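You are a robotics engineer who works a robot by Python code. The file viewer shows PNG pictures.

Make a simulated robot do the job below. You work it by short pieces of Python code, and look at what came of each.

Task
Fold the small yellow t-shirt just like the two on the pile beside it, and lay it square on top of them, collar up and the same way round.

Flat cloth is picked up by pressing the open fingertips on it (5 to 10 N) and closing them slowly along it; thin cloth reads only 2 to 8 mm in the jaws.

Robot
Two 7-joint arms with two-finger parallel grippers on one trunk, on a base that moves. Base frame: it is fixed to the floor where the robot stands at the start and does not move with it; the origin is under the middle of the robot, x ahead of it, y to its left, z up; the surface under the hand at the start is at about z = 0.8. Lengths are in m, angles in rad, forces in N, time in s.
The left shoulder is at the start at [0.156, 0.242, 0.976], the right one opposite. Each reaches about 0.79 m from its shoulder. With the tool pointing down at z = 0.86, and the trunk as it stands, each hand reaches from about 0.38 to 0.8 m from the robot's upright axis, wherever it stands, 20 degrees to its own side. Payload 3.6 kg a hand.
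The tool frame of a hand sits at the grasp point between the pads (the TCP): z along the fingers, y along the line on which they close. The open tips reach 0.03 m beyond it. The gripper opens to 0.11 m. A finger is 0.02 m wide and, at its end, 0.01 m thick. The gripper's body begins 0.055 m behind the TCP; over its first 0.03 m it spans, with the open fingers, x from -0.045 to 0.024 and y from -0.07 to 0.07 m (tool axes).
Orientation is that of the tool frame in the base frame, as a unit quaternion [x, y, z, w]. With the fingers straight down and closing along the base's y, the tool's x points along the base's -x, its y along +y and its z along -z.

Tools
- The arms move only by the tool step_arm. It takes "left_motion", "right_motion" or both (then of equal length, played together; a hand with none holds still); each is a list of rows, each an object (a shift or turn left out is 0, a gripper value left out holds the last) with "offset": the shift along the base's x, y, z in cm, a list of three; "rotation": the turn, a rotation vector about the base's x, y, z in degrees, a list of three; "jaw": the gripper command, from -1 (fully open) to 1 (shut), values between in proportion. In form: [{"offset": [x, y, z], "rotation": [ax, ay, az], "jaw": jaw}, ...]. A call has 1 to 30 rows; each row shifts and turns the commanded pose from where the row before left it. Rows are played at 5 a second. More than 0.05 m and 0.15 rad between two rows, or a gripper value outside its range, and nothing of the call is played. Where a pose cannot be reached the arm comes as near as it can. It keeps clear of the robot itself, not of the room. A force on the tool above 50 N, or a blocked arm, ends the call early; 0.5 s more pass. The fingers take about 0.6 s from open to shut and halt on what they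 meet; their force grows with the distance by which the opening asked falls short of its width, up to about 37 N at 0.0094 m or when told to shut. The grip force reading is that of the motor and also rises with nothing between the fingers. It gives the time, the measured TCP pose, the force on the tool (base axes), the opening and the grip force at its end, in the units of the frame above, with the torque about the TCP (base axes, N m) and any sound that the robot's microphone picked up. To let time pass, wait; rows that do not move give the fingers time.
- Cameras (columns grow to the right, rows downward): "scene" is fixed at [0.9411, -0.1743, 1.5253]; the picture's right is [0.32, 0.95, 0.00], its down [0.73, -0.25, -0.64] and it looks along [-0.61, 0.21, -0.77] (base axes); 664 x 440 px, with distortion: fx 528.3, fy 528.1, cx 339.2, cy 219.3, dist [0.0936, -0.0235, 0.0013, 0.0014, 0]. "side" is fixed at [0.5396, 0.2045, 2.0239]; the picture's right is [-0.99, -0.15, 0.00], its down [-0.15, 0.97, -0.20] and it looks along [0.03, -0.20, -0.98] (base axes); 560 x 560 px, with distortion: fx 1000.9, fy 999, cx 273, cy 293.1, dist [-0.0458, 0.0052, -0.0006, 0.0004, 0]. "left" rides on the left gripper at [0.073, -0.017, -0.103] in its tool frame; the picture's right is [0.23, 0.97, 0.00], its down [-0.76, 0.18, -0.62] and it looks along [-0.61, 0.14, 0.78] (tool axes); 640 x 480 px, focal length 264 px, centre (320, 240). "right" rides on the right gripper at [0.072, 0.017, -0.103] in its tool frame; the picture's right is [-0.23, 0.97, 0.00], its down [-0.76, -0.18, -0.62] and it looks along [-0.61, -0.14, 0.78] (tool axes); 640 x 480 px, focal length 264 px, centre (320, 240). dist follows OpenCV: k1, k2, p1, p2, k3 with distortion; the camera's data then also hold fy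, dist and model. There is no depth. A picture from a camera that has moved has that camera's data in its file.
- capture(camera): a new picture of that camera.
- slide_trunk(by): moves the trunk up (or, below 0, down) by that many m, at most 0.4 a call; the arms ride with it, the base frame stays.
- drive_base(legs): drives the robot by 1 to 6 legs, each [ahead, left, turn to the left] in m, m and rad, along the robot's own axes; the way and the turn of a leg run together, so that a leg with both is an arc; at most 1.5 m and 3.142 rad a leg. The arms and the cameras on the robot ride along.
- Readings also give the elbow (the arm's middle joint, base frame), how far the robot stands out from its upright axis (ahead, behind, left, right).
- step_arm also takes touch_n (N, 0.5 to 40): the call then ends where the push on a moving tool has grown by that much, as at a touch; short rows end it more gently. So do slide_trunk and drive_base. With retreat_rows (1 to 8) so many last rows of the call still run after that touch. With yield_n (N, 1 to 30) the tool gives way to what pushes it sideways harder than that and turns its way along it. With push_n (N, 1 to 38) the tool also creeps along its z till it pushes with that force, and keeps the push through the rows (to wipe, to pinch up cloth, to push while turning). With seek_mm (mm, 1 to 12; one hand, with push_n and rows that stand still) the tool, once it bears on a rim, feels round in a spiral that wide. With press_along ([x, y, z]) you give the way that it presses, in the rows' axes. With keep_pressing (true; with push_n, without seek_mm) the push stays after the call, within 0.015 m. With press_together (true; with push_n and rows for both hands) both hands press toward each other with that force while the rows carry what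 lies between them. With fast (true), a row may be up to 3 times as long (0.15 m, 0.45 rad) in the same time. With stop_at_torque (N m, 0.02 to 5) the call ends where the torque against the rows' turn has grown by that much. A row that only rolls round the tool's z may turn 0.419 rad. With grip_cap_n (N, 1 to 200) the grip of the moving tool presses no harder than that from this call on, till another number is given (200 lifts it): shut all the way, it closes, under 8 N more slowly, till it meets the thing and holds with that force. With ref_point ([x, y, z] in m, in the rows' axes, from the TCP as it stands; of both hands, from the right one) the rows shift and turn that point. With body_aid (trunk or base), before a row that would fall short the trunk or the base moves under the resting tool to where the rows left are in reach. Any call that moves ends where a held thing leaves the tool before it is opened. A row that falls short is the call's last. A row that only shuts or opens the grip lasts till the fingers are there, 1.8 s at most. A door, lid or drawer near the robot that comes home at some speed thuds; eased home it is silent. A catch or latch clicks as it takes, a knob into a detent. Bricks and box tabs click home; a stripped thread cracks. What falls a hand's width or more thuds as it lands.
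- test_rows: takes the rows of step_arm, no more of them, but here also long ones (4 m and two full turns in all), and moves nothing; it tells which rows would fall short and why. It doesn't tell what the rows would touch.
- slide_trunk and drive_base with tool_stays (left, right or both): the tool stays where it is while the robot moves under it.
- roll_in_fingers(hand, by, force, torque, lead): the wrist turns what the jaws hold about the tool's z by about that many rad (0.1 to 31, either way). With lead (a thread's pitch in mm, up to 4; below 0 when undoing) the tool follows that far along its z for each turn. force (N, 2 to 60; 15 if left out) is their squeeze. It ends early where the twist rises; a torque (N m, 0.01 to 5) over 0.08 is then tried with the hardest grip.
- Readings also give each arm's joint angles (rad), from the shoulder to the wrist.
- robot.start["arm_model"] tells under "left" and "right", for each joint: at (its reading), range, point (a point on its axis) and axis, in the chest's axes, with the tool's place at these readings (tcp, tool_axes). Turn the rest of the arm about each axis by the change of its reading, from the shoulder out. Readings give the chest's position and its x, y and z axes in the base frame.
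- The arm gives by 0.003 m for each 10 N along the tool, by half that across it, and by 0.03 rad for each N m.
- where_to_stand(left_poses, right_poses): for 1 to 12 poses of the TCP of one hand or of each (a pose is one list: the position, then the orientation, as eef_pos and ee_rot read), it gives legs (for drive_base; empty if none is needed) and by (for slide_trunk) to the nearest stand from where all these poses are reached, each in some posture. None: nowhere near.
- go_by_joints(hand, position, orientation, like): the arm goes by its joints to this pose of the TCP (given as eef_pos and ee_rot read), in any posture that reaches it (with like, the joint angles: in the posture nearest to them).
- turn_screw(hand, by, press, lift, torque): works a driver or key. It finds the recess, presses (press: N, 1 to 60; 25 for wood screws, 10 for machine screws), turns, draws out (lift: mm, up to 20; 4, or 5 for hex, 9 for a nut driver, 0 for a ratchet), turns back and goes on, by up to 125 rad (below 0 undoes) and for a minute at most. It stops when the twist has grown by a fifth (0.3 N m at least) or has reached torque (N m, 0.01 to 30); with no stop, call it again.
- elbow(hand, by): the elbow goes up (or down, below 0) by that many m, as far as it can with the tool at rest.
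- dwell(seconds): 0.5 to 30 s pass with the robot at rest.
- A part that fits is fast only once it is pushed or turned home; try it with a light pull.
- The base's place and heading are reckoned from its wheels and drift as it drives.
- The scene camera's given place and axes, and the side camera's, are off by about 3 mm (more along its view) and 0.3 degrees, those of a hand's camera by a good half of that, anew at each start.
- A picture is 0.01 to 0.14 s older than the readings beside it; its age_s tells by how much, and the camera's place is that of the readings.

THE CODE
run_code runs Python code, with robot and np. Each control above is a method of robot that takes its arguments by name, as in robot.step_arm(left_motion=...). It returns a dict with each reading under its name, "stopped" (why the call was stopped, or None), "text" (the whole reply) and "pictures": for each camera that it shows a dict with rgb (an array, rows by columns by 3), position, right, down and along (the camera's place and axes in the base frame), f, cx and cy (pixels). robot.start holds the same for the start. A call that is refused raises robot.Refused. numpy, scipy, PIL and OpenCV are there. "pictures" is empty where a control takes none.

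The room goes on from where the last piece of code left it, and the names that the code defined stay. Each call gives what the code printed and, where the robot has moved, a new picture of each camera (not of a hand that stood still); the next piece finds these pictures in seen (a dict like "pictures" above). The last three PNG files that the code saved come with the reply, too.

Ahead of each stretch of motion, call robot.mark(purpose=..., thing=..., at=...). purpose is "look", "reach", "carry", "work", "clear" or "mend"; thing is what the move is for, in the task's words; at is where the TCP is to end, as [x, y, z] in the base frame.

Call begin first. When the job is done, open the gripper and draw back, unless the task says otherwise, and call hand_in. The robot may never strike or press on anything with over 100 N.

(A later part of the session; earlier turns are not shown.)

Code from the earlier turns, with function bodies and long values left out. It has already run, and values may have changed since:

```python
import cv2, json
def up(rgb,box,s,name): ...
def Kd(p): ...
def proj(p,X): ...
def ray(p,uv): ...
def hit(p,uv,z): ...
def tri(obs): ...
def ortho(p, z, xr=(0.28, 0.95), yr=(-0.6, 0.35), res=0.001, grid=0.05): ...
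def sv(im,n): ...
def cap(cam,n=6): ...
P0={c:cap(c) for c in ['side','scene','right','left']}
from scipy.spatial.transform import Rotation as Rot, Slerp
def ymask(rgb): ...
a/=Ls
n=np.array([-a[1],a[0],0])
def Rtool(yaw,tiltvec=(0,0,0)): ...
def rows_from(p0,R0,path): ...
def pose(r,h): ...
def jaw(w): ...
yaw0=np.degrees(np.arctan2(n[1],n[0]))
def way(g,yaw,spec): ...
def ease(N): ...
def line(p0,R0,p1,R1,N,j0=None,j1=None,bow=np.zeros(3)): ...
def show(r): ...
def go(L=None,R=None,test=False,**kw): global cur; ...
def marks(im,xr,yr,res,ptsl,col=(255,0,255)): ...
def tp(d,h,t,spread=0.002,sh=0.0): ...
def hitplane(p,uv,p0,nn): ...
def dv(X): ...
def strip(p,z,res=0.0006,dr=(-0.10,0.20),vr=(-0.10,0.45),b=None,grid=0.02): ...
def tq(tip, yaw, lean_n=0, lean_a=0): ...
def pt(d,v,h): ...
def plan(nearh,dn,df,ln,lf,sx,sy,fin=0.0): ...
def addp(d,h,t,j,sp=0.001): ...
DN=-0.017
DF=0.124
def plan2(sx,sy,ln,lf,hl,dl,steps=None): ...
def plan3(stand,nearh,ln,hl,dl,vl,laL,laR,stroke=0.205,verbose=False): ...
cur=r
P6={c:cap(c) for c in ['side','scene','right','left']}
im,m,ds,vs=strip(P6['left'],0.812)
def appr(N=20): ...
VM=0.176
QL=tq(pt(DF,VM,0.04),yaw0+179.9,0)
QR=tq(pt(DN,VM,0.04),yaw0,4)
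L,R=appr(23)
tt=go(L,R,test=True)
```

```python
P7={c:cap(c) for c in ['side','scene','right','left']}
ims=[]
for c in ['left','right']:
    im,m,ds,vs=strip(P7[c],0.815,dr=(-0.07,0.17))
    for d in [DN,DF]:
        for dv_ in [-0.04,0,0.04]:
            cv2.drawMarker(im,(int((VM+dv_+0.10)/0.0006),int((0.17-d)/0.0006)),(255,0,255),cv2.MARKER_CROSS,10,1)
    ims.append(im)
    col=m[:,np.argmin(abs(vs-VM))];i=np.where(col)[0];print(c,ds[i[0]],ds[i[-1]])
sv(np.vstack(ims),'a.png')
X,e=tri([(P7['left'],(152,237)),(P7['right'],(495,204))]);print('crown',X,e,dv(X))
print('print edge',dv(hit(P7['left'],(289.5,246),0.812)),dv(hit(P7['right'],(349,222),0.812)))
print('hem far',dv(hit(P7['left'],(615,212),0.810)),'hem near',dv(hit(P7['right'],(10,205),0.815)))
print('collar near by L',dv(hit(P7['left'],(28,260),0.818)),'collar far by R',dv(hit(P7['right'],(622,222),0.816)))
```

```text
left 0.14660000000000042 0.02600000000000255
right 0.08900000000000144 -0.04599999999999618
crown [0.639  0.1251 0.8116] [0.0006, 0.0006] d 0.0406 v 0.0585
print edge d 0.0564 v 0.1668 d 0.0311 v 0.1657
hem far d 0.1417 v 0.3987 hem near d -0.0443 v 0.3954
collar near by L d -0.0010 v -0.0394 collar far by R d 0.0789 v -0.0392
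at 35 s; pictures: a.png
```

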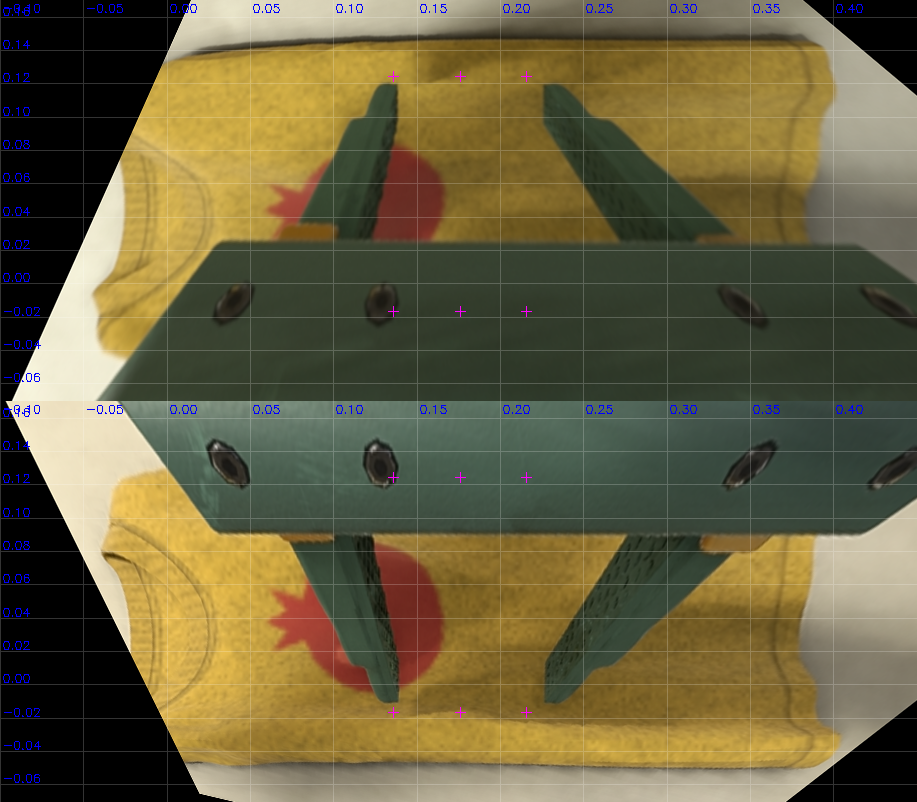

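```python
VM=0.179;DN=-0.022;DF=0.121
QL=tq(pt(DF,VM,0.011),yaw0+179.9,0);QR=tq(pt(DN,VM,0.011),yaw0,3)
L=line(*pose(cur,'left'),QL[0],QL[1],5);R=line(*pose(cur,'right'),QR[0],QR[1],5)
tt=go(L,R,test=True);print(tt)
if 'every row' in tt:
    r=go(L,R);show(r)
    still=[{'offset':[0,0,0]} for i in range(6)]
    r=robot.step_arm(left_motion=still,right_motion=still,push_n=8);cur=r;show(r)
```

```text
every row is in reach
None t 36.2
left [0.7266 0.0102 0.8443] [ 0.999  0.032  0.    -0.001] F [0.1, -0.3, 0.5] open 0.0696 grip 0.0 q [1.979, 0.447, -1.395, 1.3, -2.374, 2.18, 0.147]
right [5.822e-01 4.000e-04 8.445e-01] [-0.032  0.999 -0.001  0.028] F [0.0, -0.1, 0.3] open 0.07 grip 0.0 q [2.175, -0.251, -1.62, 1.223, -1.997, 1.868, -2.328]
None t 37.7
left [0.7268 0.0096 0.8377] [ 0.999  0.032  0.002 -0.001] F [0.5, 0.9, 7.7] open 0.0696 grip 0.1 q [1.963, 0.447, -1.395, 1.3, -2.377, 2.164, 0.157]
right [5.822e-01 7.000e-04 8.369e-01] [-0.032  0.999 -0.001  0.029] F [0.0, 0.0, 9.1] open 0.0696 grip 0.0 q [2.159, -0.253, -1.628, 1.222, -2.002, 1.854, -2.323]
at 38 s; pictures: scene, right, left, side
```

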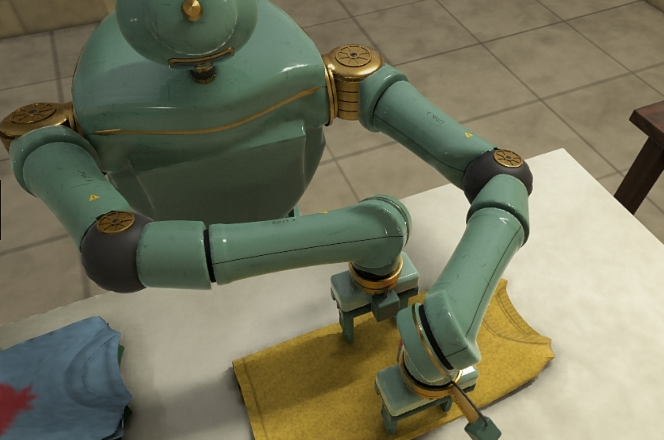

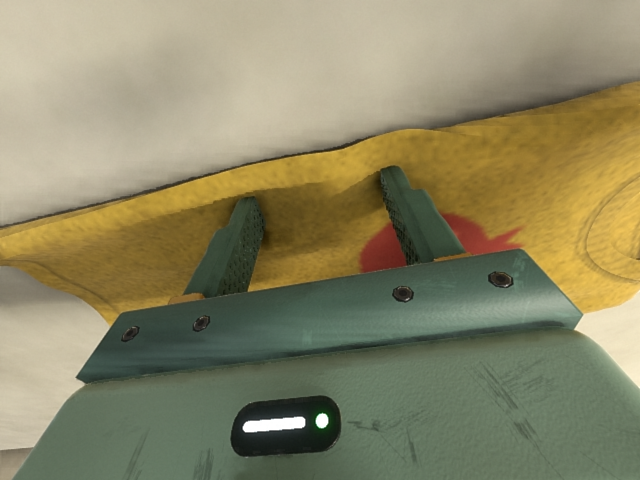

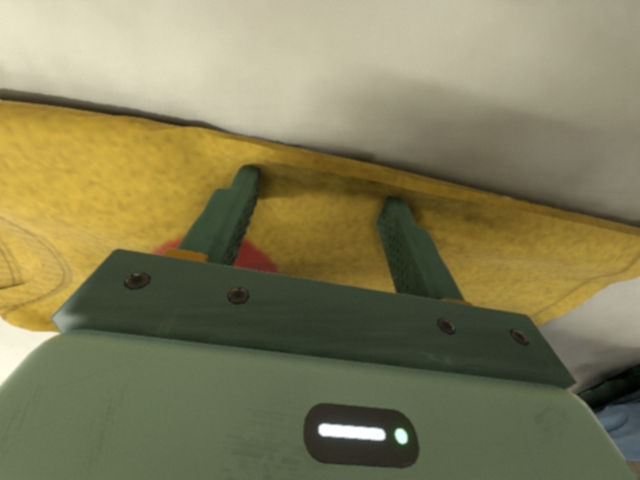

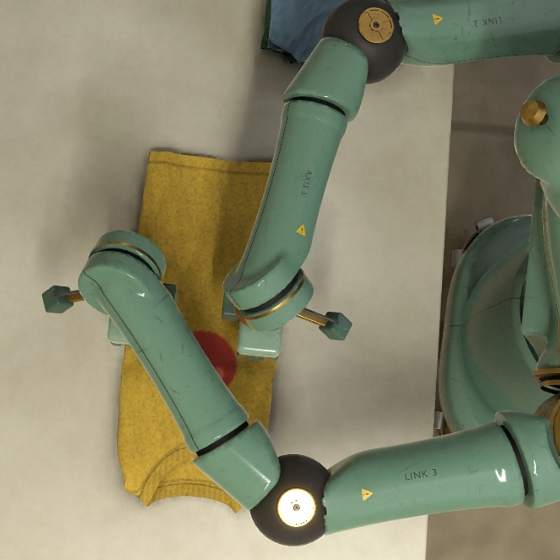

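```python
robot.mark(purpose='work',thing='small yellow t-shirt (pinch the half fold)',at=[float(x) for x in cur['left_eef_pos']])
js=list(np.linspace(jaw(0.07),1,14)[1:])+[1,1]
rows=[{'offset':[0,0,0],'jaw':float(j)} for j in js]
r=robot.step_arm(left_motion=rows,right_motion=rows,push_n=8);cur=r;show(r)
```

```text
None t 53.2
left [0.7267 0.0091 0.838 ] [ 0.999  0.032 -0.001  0.001] F [-0.4, 0.5, 8.5] open 0.0088 grip 13.8 q [1.967, 0.445, -1.396, 1.297, -2.368, 2.162, 0.155]
right [5.817e-01 7.000e-04 8.373e-01] [-0.034  0.999  0.001  0.03 ] F [0.5, -0.1, 7.7] open 0.0088 grip 12.0 q [2.161, -0.25, -1.628, 1.229, -1.998, 1.848, -2.32]
at 53 s; pictures: scene, right, left, side
```

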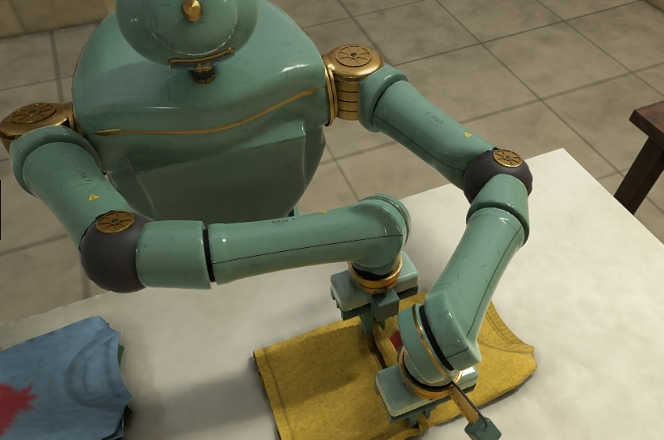

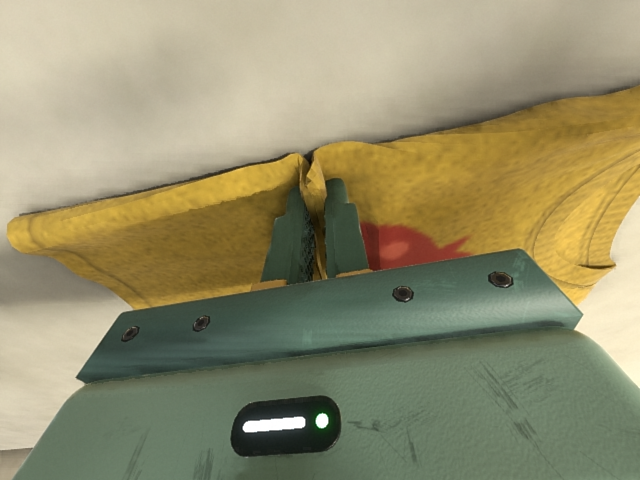

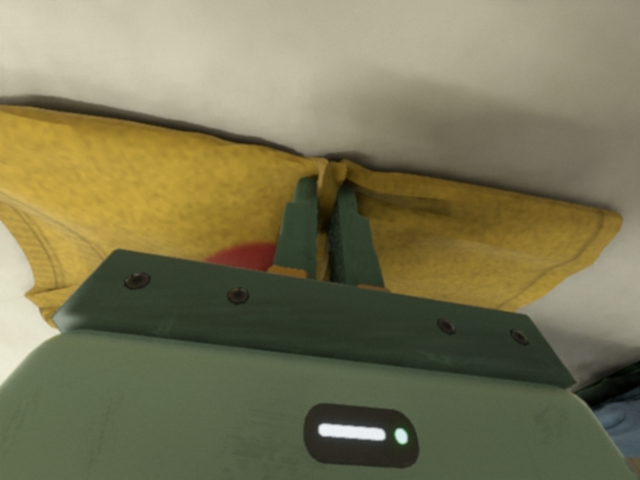

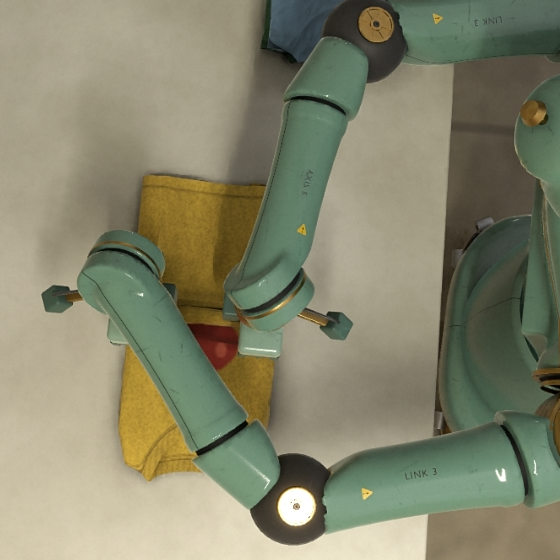

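```python
print(r['text'])
P8={c:cap(c,3) for c in ['right','left']}
A=cv2.resize(P8['left']['rgb'][120:300,230:410],None,fx=4,fy=4,interpolation=cv2.INTER_CUBIC)
B=cv2.resize(P8['right']['rgb'][120:300,230:410],None,fx=4,fy=4,interpolation=cv2.INTER_CUBIC)
sv(np.hstack([A,B]),'a.png')
q=robot.capture(camera='side');print(q.keys(),q.get('text'))
```

```text
t: 53.2
left_eef_pos: [0.7267, 0.0091, 0.838]
left_ee_rot: [0.999, 0.032, -0.001, 0.001]
left_force: [-0.4, 0.5, 8.5]
left_mean force: [-0.09, 0.28, 8.13]
left_torque: [0.01, 0.06, -0.01]
left_opening: 0.0088
left_grasp_force: 13.8
left_joint angles: [1.967, 0.445, -1.396, 1.297, -2.368, 2.162, 0.155]
left_elbow: [0.5171, 0.2031, 0.981]
right_eef_pos: [0.5817, 0.0007, 0.8373]
right_ee_rot: [-0.034, 0.999, 0.001, 0.03]
right_force: [0.5, -0.1, 7.7]
right_mean force: [0.47, -0.35, 7.91]
right_torque: [-0.01, 0.03, 0.01]
right_opening: 0.0088
right_grasp_force: 12.0
right_joint angles: [2.161, -0.25, -1.628, 1.229, -1.998, 1.848, -2.32]
right_elbow: [0.514, -0.284, 1.031]
left joints allow a turn about the tool's z of: [3.316, -2.967]
right joints allow a turn about the tool's z of: [5.585, -0.698]
trunk travel left (down, up): [-0.096, 0.667]
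robot x, y, heading: [0.0669, -0.1498, -0.001]
stands out: [0.76, 0.32, 0.42, 0.31]
chest position: [0.205, -0.1488, 0.9825]
chest axes: [[0.9236, 0.0034, -0.3832], [-0.0036, 1.0, 0.0001], [0.3832, 0.0012, 0.9236]]
dict_keys(['stopped', 'text', 'taken', 'pictures']) taken
at 53 s; pictures: a.png
```

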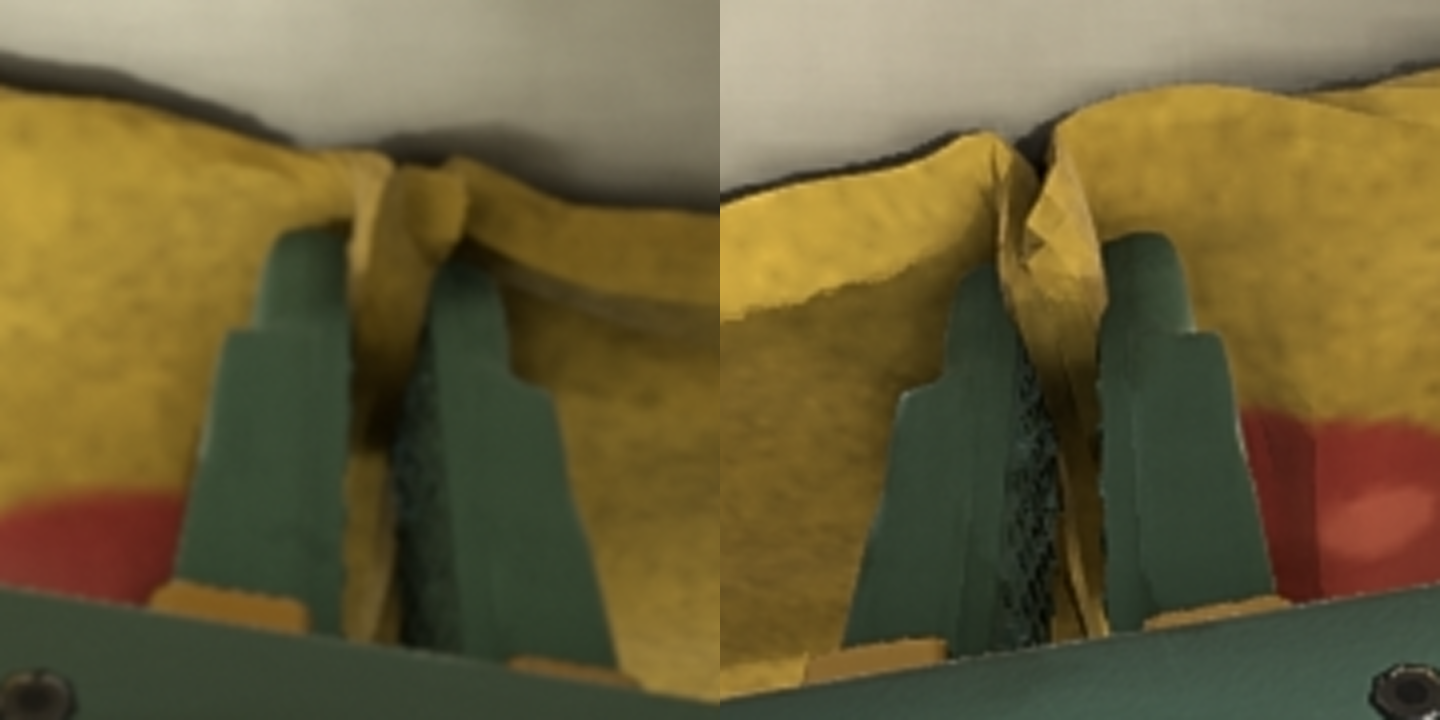

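```python
tipL=pose(cur,'left')[0]+0.03*pose(cur,'left')[1].as_matrix()[:,2]
tipR=pose(cur,'right')[0]+0.03*pose(cur,'right')[1].as_matrix()[:,2]
print(dv(tipL),dv(tipR),tipL,tipR)
def both(dd,vv,hh,laL,laR=None,j=None):
    laR=laL if laR is None else laR
    o=dd*n+vv*a+np.array([0,0,hh])
    l=tq(tipL+o,yaw0+179.9,0,laL);rr=tq(tipR+o,yaw0,3.3,laR)
    return (l[0],l[1],j),(rr[0],rr[1],j)
def liftpath(dl,vl,hl,la,N=17):
    L=[];R=[]
    for s in ease(N):
        l,rr=both(dl*s**2.8,vl*s**2.5,hl*s,la*s**2,j=1);L.append(l);R.append(rr)
    return L,R
import re
def short(s): return ' | '.join(re.sub(r'(short by [\d.]+ m and [\d.]+ rad).*',r'\1',x) for x in s.split('\n'))
for dl,vl,la in [(-0.10,-0.03,0),(-0.10,-0.03,6),(-0.10,-0.04,6),(-0.11,-0.04,10),(-0.10,-0.05,10)]:
    L,R=liftpath(dl,vl,0.262,la)
    for s in np.linspace(0,1,9)[1:]:
        l,rr=both(dl,vl+0.22*s,0.262+(0.04-0.262)*s,la+(30-la)*s);L.append(l);R.append(rr)
    l,rr=both(dl,vl+0.245,0.075,28);L.append(l);R.append(rr)
    l,rr=both(dl,vl+0.26,0.13,15);L.append(l);R.append(rr)
    print(dl,vl,la,short(go(L,R,test=True)))
```

```text
d 0.1205 v 0.1800 d -0.0229 v 0.1789 [0.72664192 0.00903808 0.80800012] [0.58349606 0.00082113 0.80735406]
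-0.1 -0.03 0 left hand would fall short: row 26, 27 (row 26: joint 2 at its end (1 is at the shoulder); short by 0.031 m and 0.017 rad
-0.1 -0.03 6 left hand would fall short: row 26, 27 (row 26: joint 2 at its end (1 is at the shoulder); short by 0.031 m and 0.017 rad
-0.1 -0.04 6 left hand would fall short: row 26 (row 26: joint 2, 6 at its end (1 is at the shoulder); short by 0.011 m and 0.0 rad
-0.11 -0.04 10 every row is in reach
-0.1 -0.05 10 every row is in reach
at 53 s; pictures: scene, side
```

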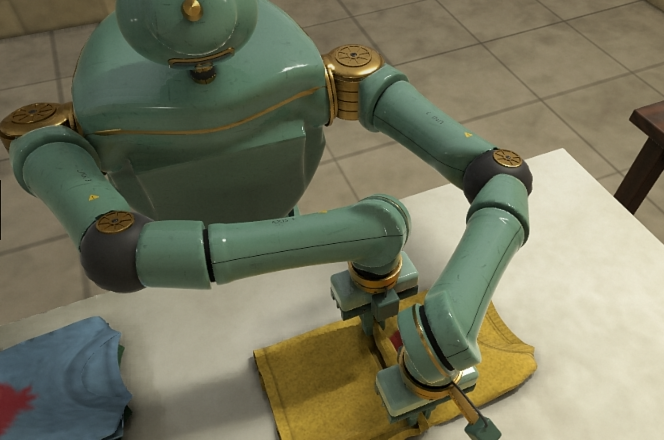

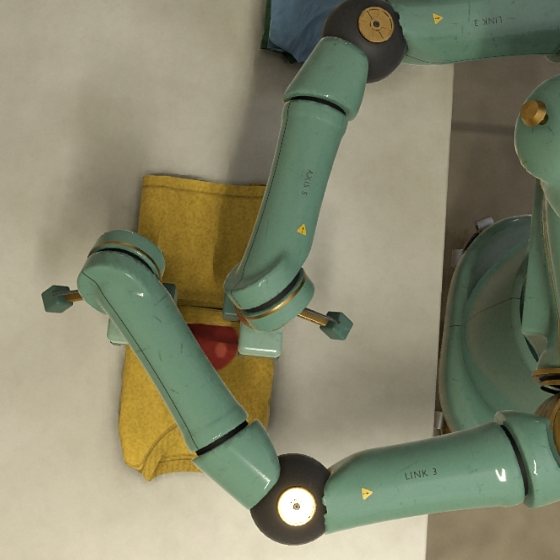

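```python
L,R=liftpath(-0.10,-0.048,0.258,10,18)
tt=go(L,R,test=True);print(tt)
if 'every row' in tt:
    robot.mark(purpose='work',thing='small yellow t-shirt (fold it in half by lifting its middle)',at=[float(x) for x in L[-1][0]])
    r=go(L,R);show(r)
```

```text
every row is in reach
None t 57.4
left [0.6243 0.0459 1.0914] [ 0.996  0.029 -0.006 -0.087] F [-0.1, -0.3, -0.4] open 0.008 grip 10.2 q [2.737, 0.454, -1.785, 1.311, -2.21, 2.723, -0.272]
right [0.4803 0.0364 1.0906] [-0.03   0.996  0.086  0.022] F [0.2, -0.2, -0.4] open 0.0084 grip 11.0 q [2.674, -0.332, -1.299, 0.995, -1.775, 2.157, -2.433]
at 57 s; pictures: scene, right, left, side
```

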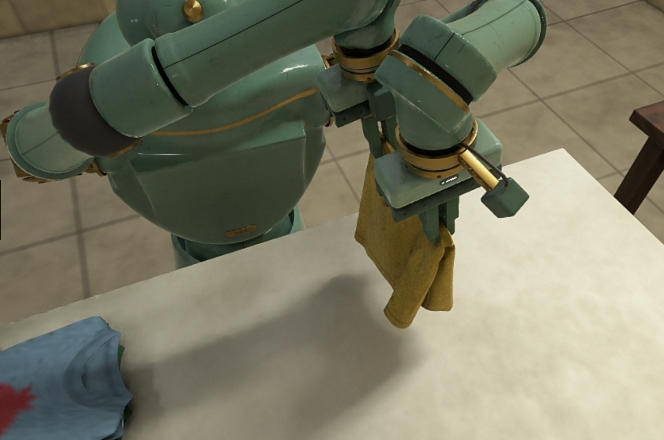

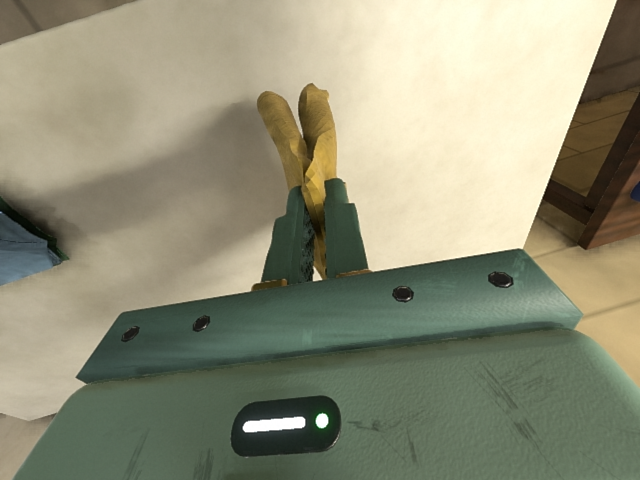

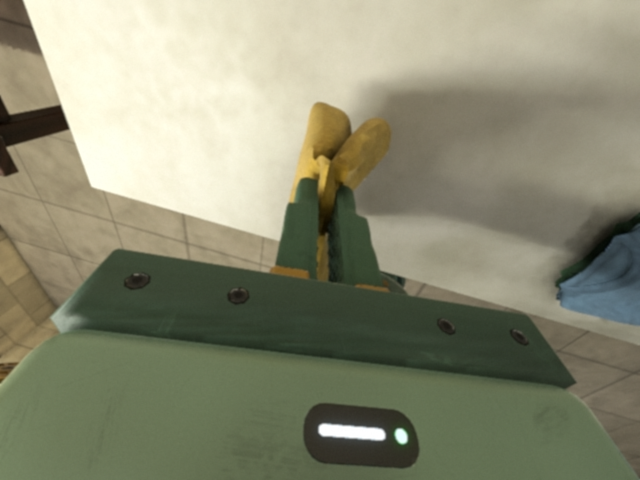

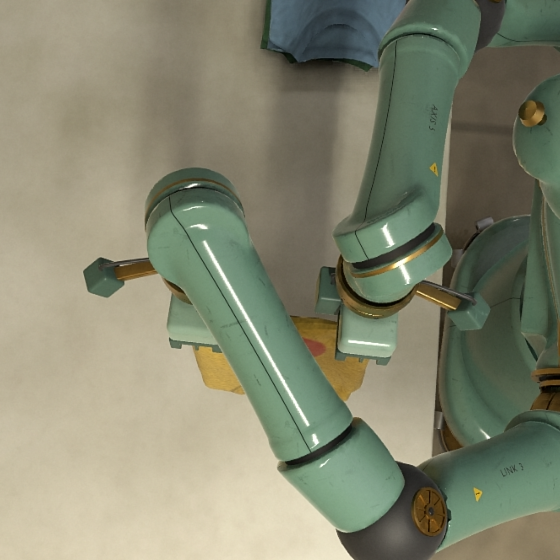

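```python
P9={c:cap(c) for c in ['side','scene','right','left']}
A=cv2.resize(P9['left']['rgb'][70:270,250:420],None,fx=3,fy=3,interpolation=cv2.INTER_CUBIC)
B=cv2.resize(P9['right']['rgb'][70:270,220:390],None,fx=3,fy=3,interpolation=cv2.INTER_CUBIC)
C=cv2.resize(P9['scene']['rgb'][140:340,320:490],None,fx=3,fy=3,interpolation=cv2.INTER_CUBIC)
sv(np.hstack([A,B,C]),'a.png')
X,e=tri([(P9['left'],(378,120)),(P9['scene'],(401,328))]);print('hem far',X,e,dv(X))
X,e=tri([(P9['left'],(325,103)),(P9['scene'],(440,311))]);print('shoulder far',X,e,dv(X))
X,e=tri([(P9['right'],(266,92)),(P9['scene'],(357,238))]);print('hem near',X,e,dv(X))
for h in ['left','right']:
    p,Q=pose(cur,h);print(h,dv(p+0.03*Q.as_matrix()[:,2]),(p+0.03*Q.as_matrix()[:,2]))
# pile outline
xr=(0.42,0.70);yr=(-0.63,-0.31)
ims=[ortho(P_,0.828,xr,yr,0.0006,0.02) for P_ in [P0['right'],P7['left'],P0['side']]]
sv(np.hstack(ims),'b.png')
```

```text
hem far [0.6345 0.0193 0.8728] [0.0005, 0.0005] d 0.0292 v 0.1638
shoulder far [0.6325 0.0793 0.8804] [0.0011, 0.0011] d 0.0311 v 0.1037
hem near [0.4588 0.0202 0.8583] [0.0004, 0.0004] d -0.1461 v 0.1514
left d 0.0206 v 0.1313 [0.6237903  0.05108628 1.06185609]
right d -0.1221 v 0.1315 [0.481459   0.04157484 1.06107242]
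at 58 s; pictures: a.png, b.png
```

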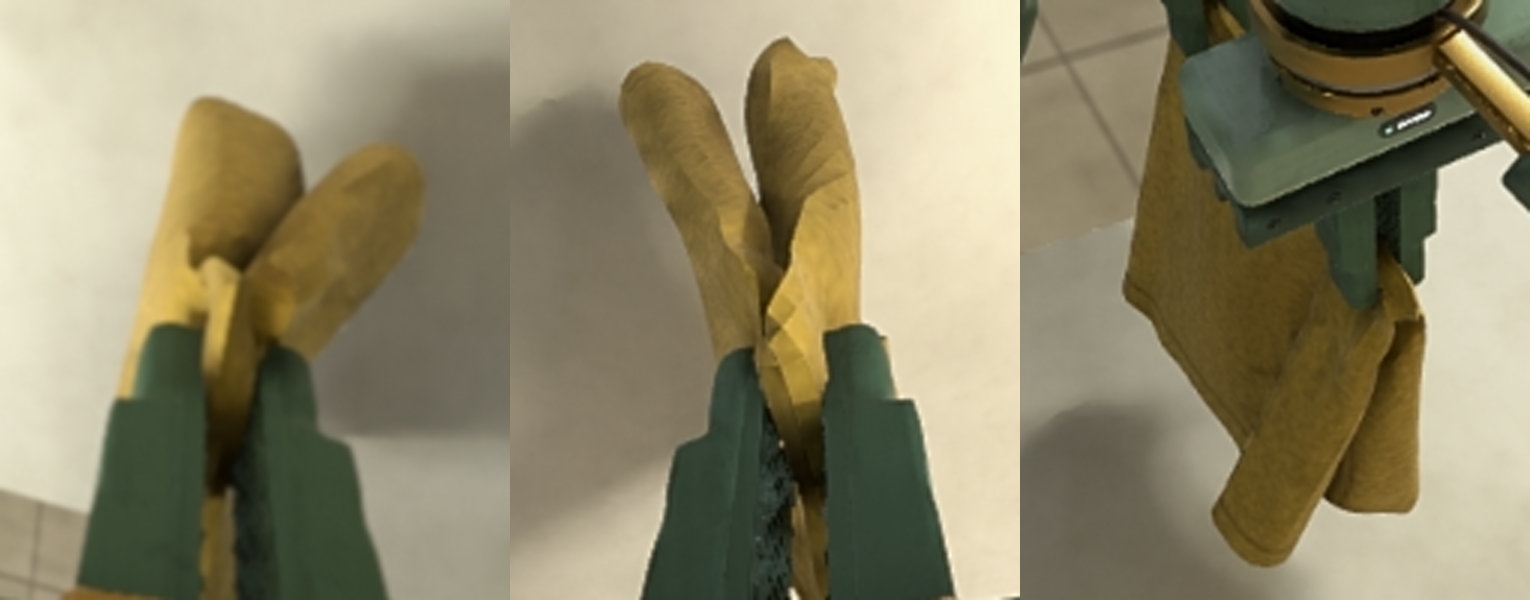

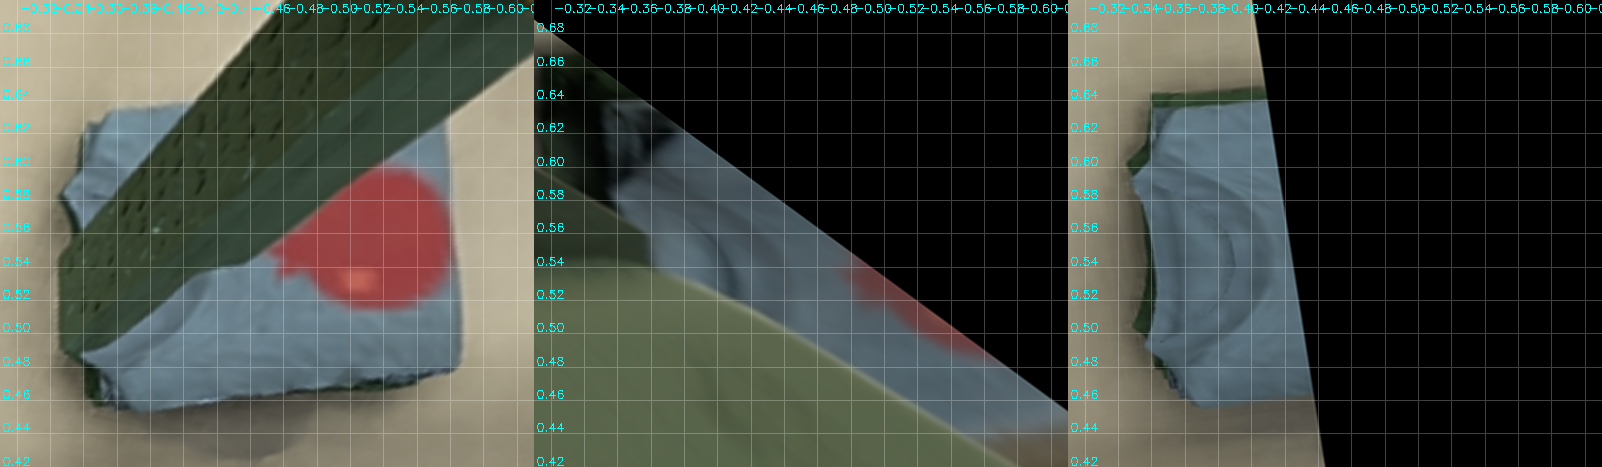

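```python
robot.mark(purpose='carry',thing='small yellow t-shirt (to the pile)',at=[0.633,-0.56,0.88])
r=robot.drive_base(legs=[[-0.006,-0.366,0.0]]);cur=r;show(r);print(r['robot x, y, heading'])
```

```text
None t 60.3
left [ 0.6207 -0.3078  1.091 ] [ 0.996  0.034 -0.005 -0.088] F [-0.2, 0.3, -0.4] open 0.008 grip 10.2 q [2.738, 0.452, -1.787, 1.311, -2.211, 2.723, -0.272]
right [ 0.4765 -0.3184  1.0906] [-0.034  0.995  0.087  0.023] F [0.3, 0.0, -0.4] open 0.0084 grip 10.8 q [2.67, -0.33, -1.295, 1.002, -1.775, 2.152, -2.426]
[0.0637, -0.5072, 0.016]
at 60 s; pictures: scene, right, left, side
```

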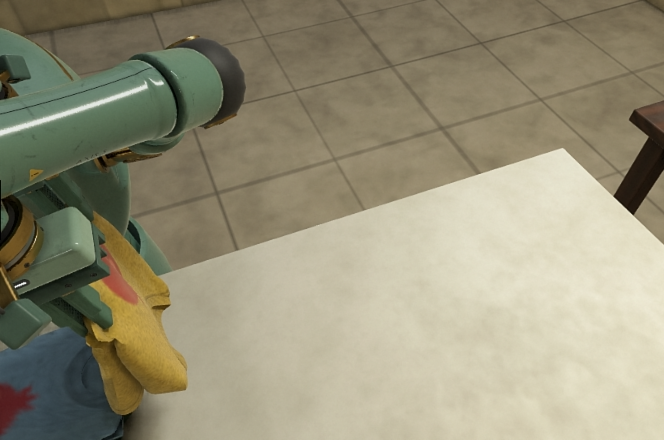

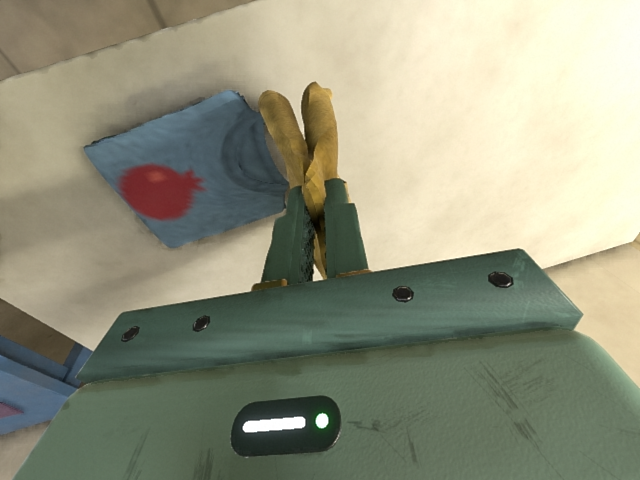

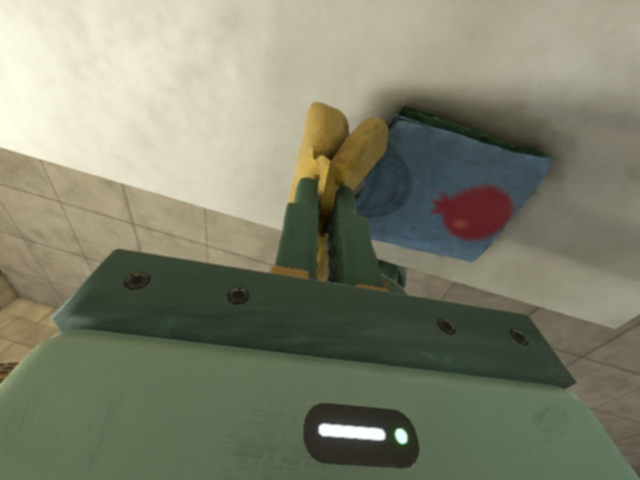

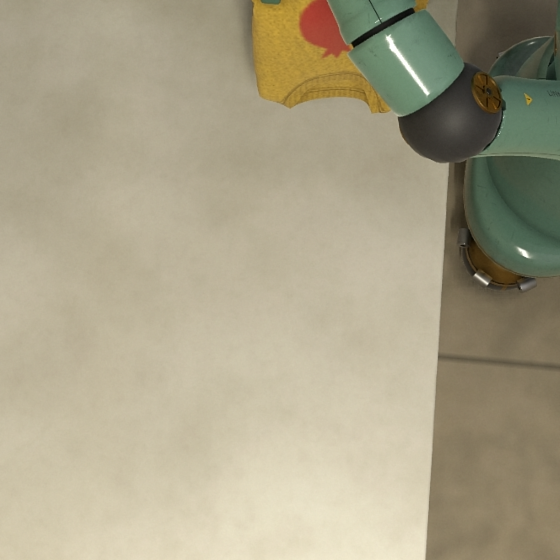

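```python
PA={c:cap(c) for c in ['side','scene','right','left']}
up(PA['left']['rgb'],(300,85,570,275),5,'a.png')
up(PA['right']['rgb'],(70,70,340,260),5,'b.png')
xr=(0.42,0.70);yr=(-0.63,-0.28)
ims=[ortho(P_,0.832,xr,yr,0.0005,0.05) for P_ in [PA['right'],PA['left']]]
sv(np.hstack(ims),'c.png')
```

```text
at 62 s; pictures: a.png, b.png, c.png
```

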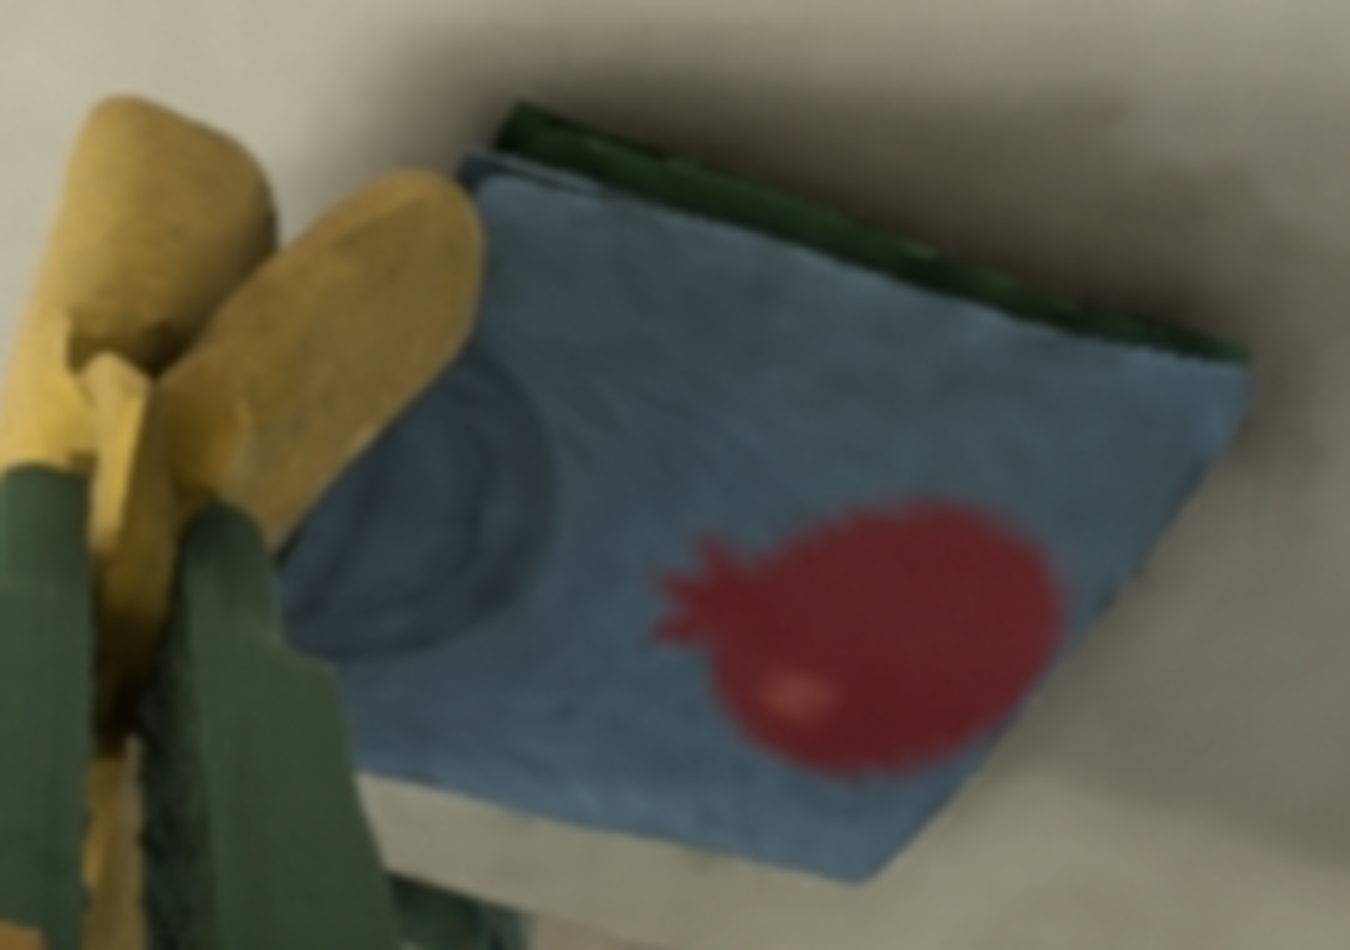

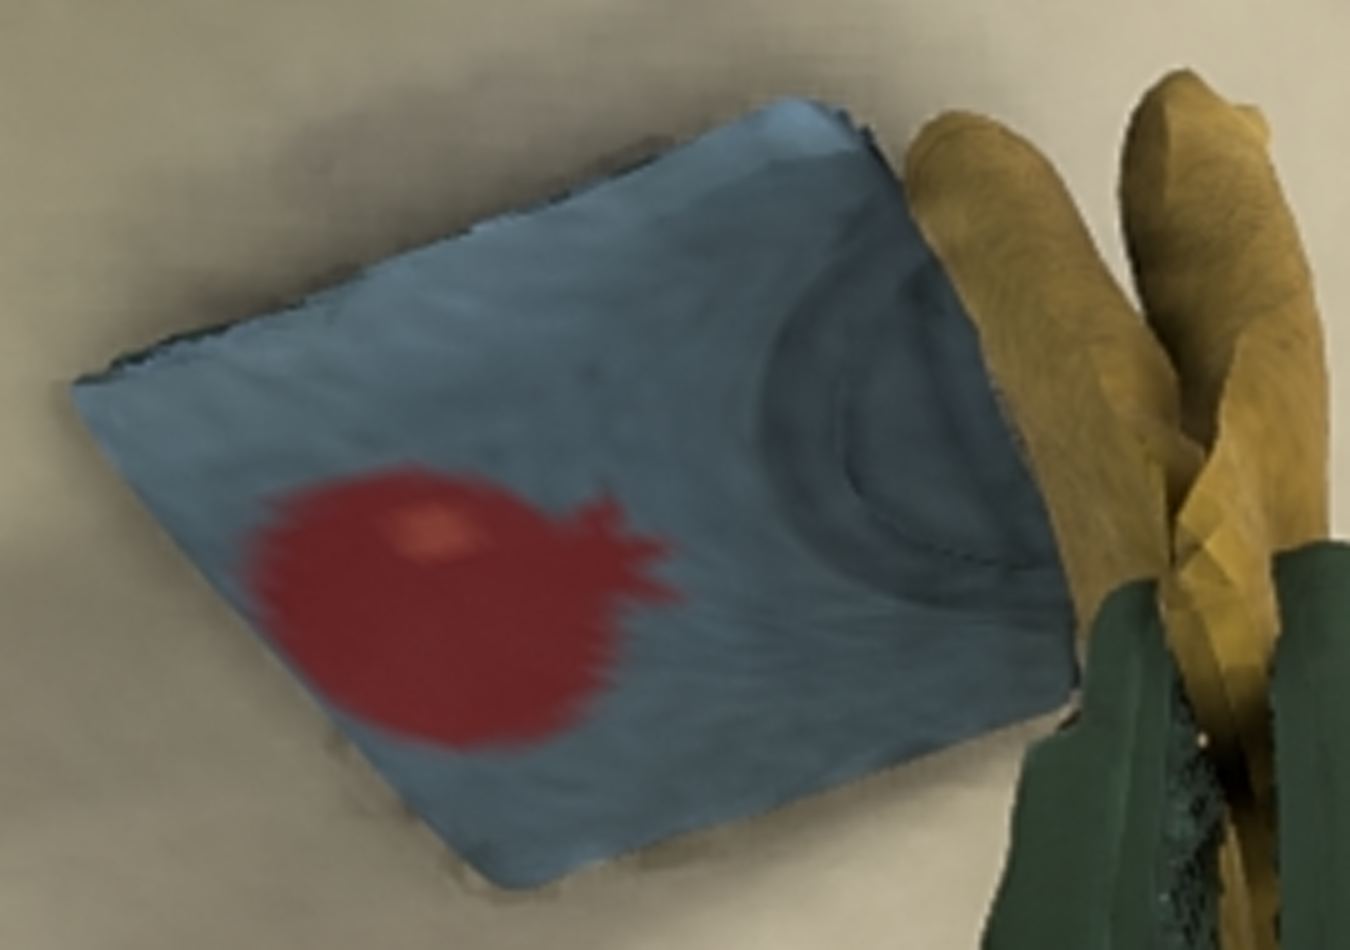

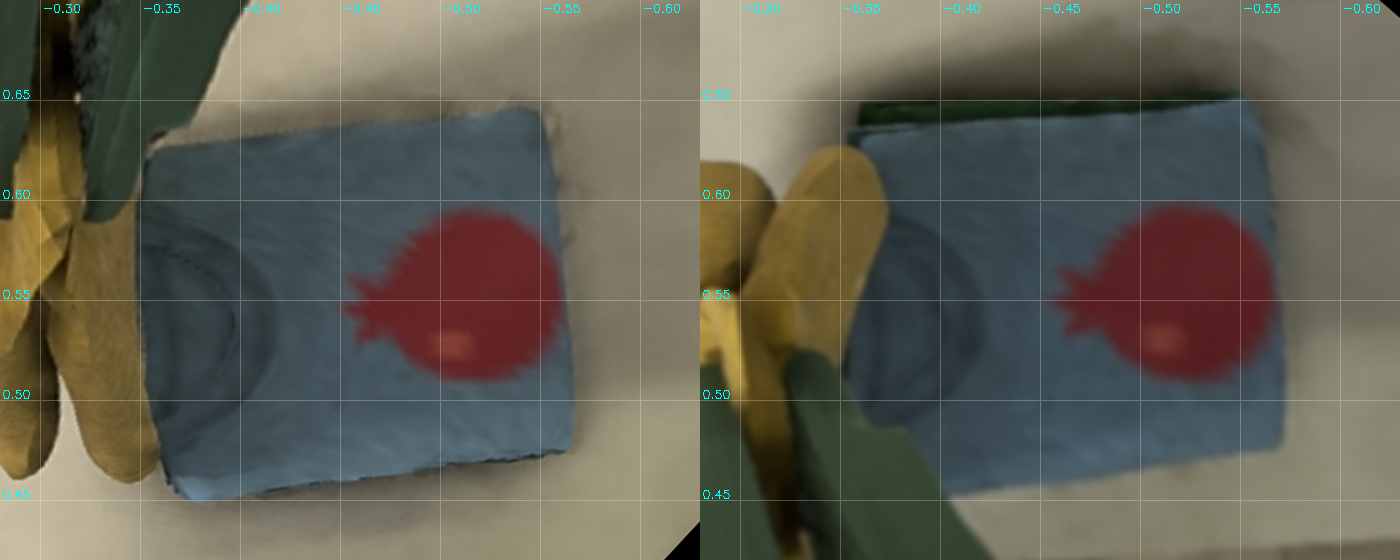

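```python
from scipy.interpolate import PchipInterpolator
yaw2=5.7;n2=np.array([np.cos(np.radians(yaw2)),np.sin(np.radians(yaw2)),0]);a2=np.array([n2[1],-n2[0],0])
Fc=np.array([0.5625,-0.5685,0])-0.030*a2
def tips(r):
    o=[]
    for h in ['left','right']:
        p,Q=pose(r,h);o.append(p+0.03*Q.as_matrix()[:,2])
    return o
tl,tr_=tips(cur);mid=(tl+tr_)/2;half=np.linalg.norm((tl-tr_)[:2])/2
print(tl,tr_,half,'start rel F: u %.4f s %.4f'%((mid-Fc)@n2,(mid-Fc)@a2))
def pair(u,s,z,laL,laR=None,j=1,yw=None,hf=None):
    laR=laL if laR is None else laR; yw=yaw2 if yw is None else yw; hf=half if hf is None else hf
    nn=np.array([np.cos(np.radians(yw)),np.sin(np.radians(yw)),0]);aa=np.array([nn[1],-nn[0],0])
    c=Fc+u*n2+s*a2+np.array([0,0,z]);out=[]
    for sg,y,ln,la in [(1,yw+179.9,0,laL),(-1,yw,3.3,laR)]:
        Q=Rot.from_rotvec(np.radians(nn*la))*Rtool(y,aa*ln)
        out.append((c+sg*hf*nn-0.03*Q.as_matrix()[:,2],Q,j))
    return out
u0=(mid-Fc)@n2;s0=(mid-Fc)@a2
K=np.array([[s0,mid[2]],[s0+0.004,1.036],[-0.214,1.024],[-0.19,1.019],[-0.151,1.003],[-0.111,0.972],[-0.076,0.936],[-0.046,0.900],[-0.023,0.873]])
cl=np.r_[0,np.cumsum(np.linalg.norm(np.diff(K,axis=0),axis=1))];sp=PchipInterpolator(cl,K)
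L=[];R=[]
for e in ease(22):
    s,z=sp(e*cl[-1]);k=min(1,e*cl[-1]/0.035)
    l,rr=pair(u0*(1-k),s,z,10+18*e,yw=4.25+(yaw2-4.25)*k);L.append(l);R.append(rr)
L2=list(L);R2=list(R)
for args in [(0,0.0,0.848,30),(0,0.005,0.86,30),(0,0.02,0.885,26),(0,0.035,0.94,12)]:
    l,rr=pair(*args);L2.append(l);R2.append(rr)
print(short(go(L2,R2,test=True)))
```

```text
[ 0.62022213 -0.30255625  1.0614657 ] [ 0.47769648 -0.3131554   1.06108623] 0.07145960732400337 start rel F: u 0.0124 s -0.2307
every row is in reach
at 62 s; pictures: scene, side
```

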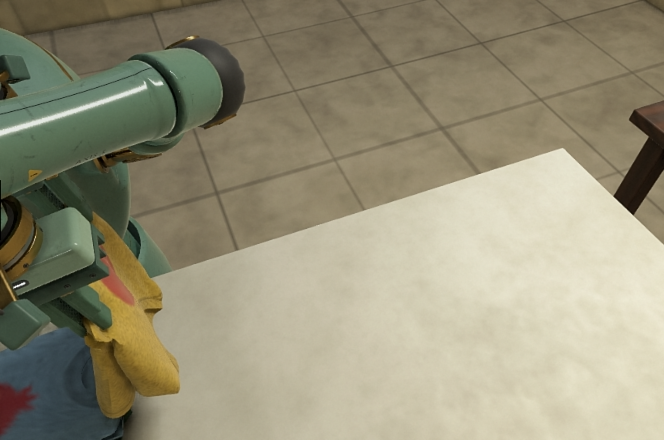

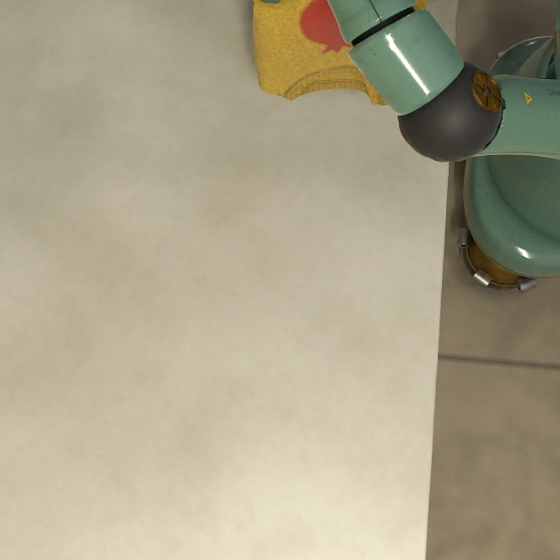

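```python
robot.mark(purpose='carry',thing='small yellow t-shirt (lay it on the pile, collar up)',at=[float(x) for x in pair(0,0,0.848,30)[0][0]])
r=go(L,R);show(r);print(L[-1][0],R[-1][0])
```

```text
None t 67.0
left [ 0.63   -0.5242  0.8995] [ 0.969  0.047 -0.011 -0.242] F [-0.4, -0.2, 0.0] open 0.008 grip 10.7 q [2.36, -0.229, -1.855, 1.021, -2.203, 2.515, 0.236]
right [ 0.4858 -0.5383  0.8991] [-0.041  0.969  0.243  0.019] F [0.2, -0.1, -0.2] open 0.0084 grip 11.1 q [1.927, 0.611, -1.171, 2.304, -1.93, 1.662, -1.998]
[ 0.62974117 -0.52267921  0.89948843] [ 0.48580791 -0.53702219  0.89944451]
at 67 s; pictures: scene, right, left, side
```

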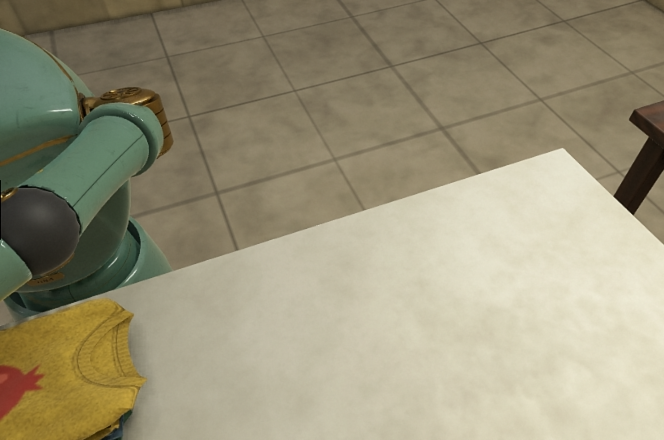

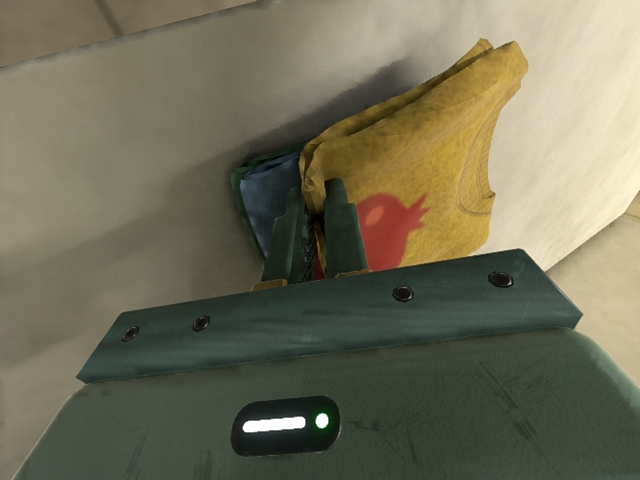

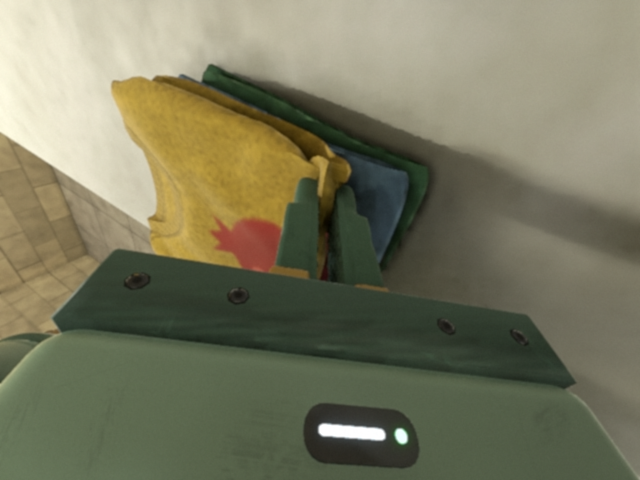

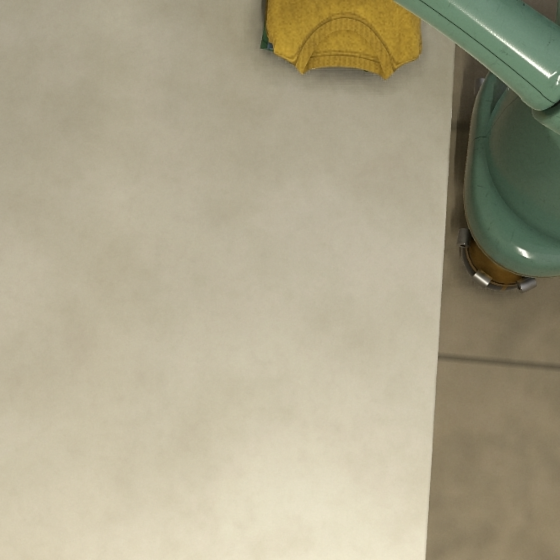

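```python
PB={c:cap(c) for c in ['side','scene','right','left']}
A=cv2.resize(PB['side']['rgb'][0:100,240:440],None,fx=5,fy=5,interpolation=cv2.INTER_CUBIC)
B=cv2.resize(P0['side']['rgb'][0:100,240:440],None,fx=5,fy=5,interpolation=cv2.INTER_CUBIC)
sv(np.vstack([A,B]),'a.png')
up(PB['left']['rgb'],(90,40,450,300),3.5,'b.png')
up(PB['right']['rgb'],(210,20,550,290),3.5,'c.png')
def us(X): return 'u %.4f s %.4f z %.4f'%((X-Fc)@n2,(X-Fc)@a2,X[2])
X,e=tri([(PB['side'],(386,79.5)),(PB['scene'],(133,315))]);print('Y collar near',us(X),e)
X,e=tri([(PB['side'],(302,74)),(PB['scene'],(145.5,379))]);print('Y collar far',us(X),e)
X,e=tri([(P0['side'],(376.5,68)),(P0['scene'],(121,333))]);print('B collar near',us(X),e)
X,e=tri([(P0['side'],(298.5,62.5)),(P0['scene'],(132,396))]);print('B collar far',us(X),e)
```

```text
Y collar near u -0.0589 s -0.2165 z 0.8511 [0.0014, 0.0014]
Y collar far u 0.0464 s -0.2155 z 0.8544 [0.0005, 0.0005]
B collar near u -0.0480 s -0.1938 z 0.8347 [0.0011, 0.0011]
B collar far u 0.0517 s -0.1921 z 0.8361 [0.0009, 0.0009]
at 67 s; pictures: a.png, b.png, c.png
```

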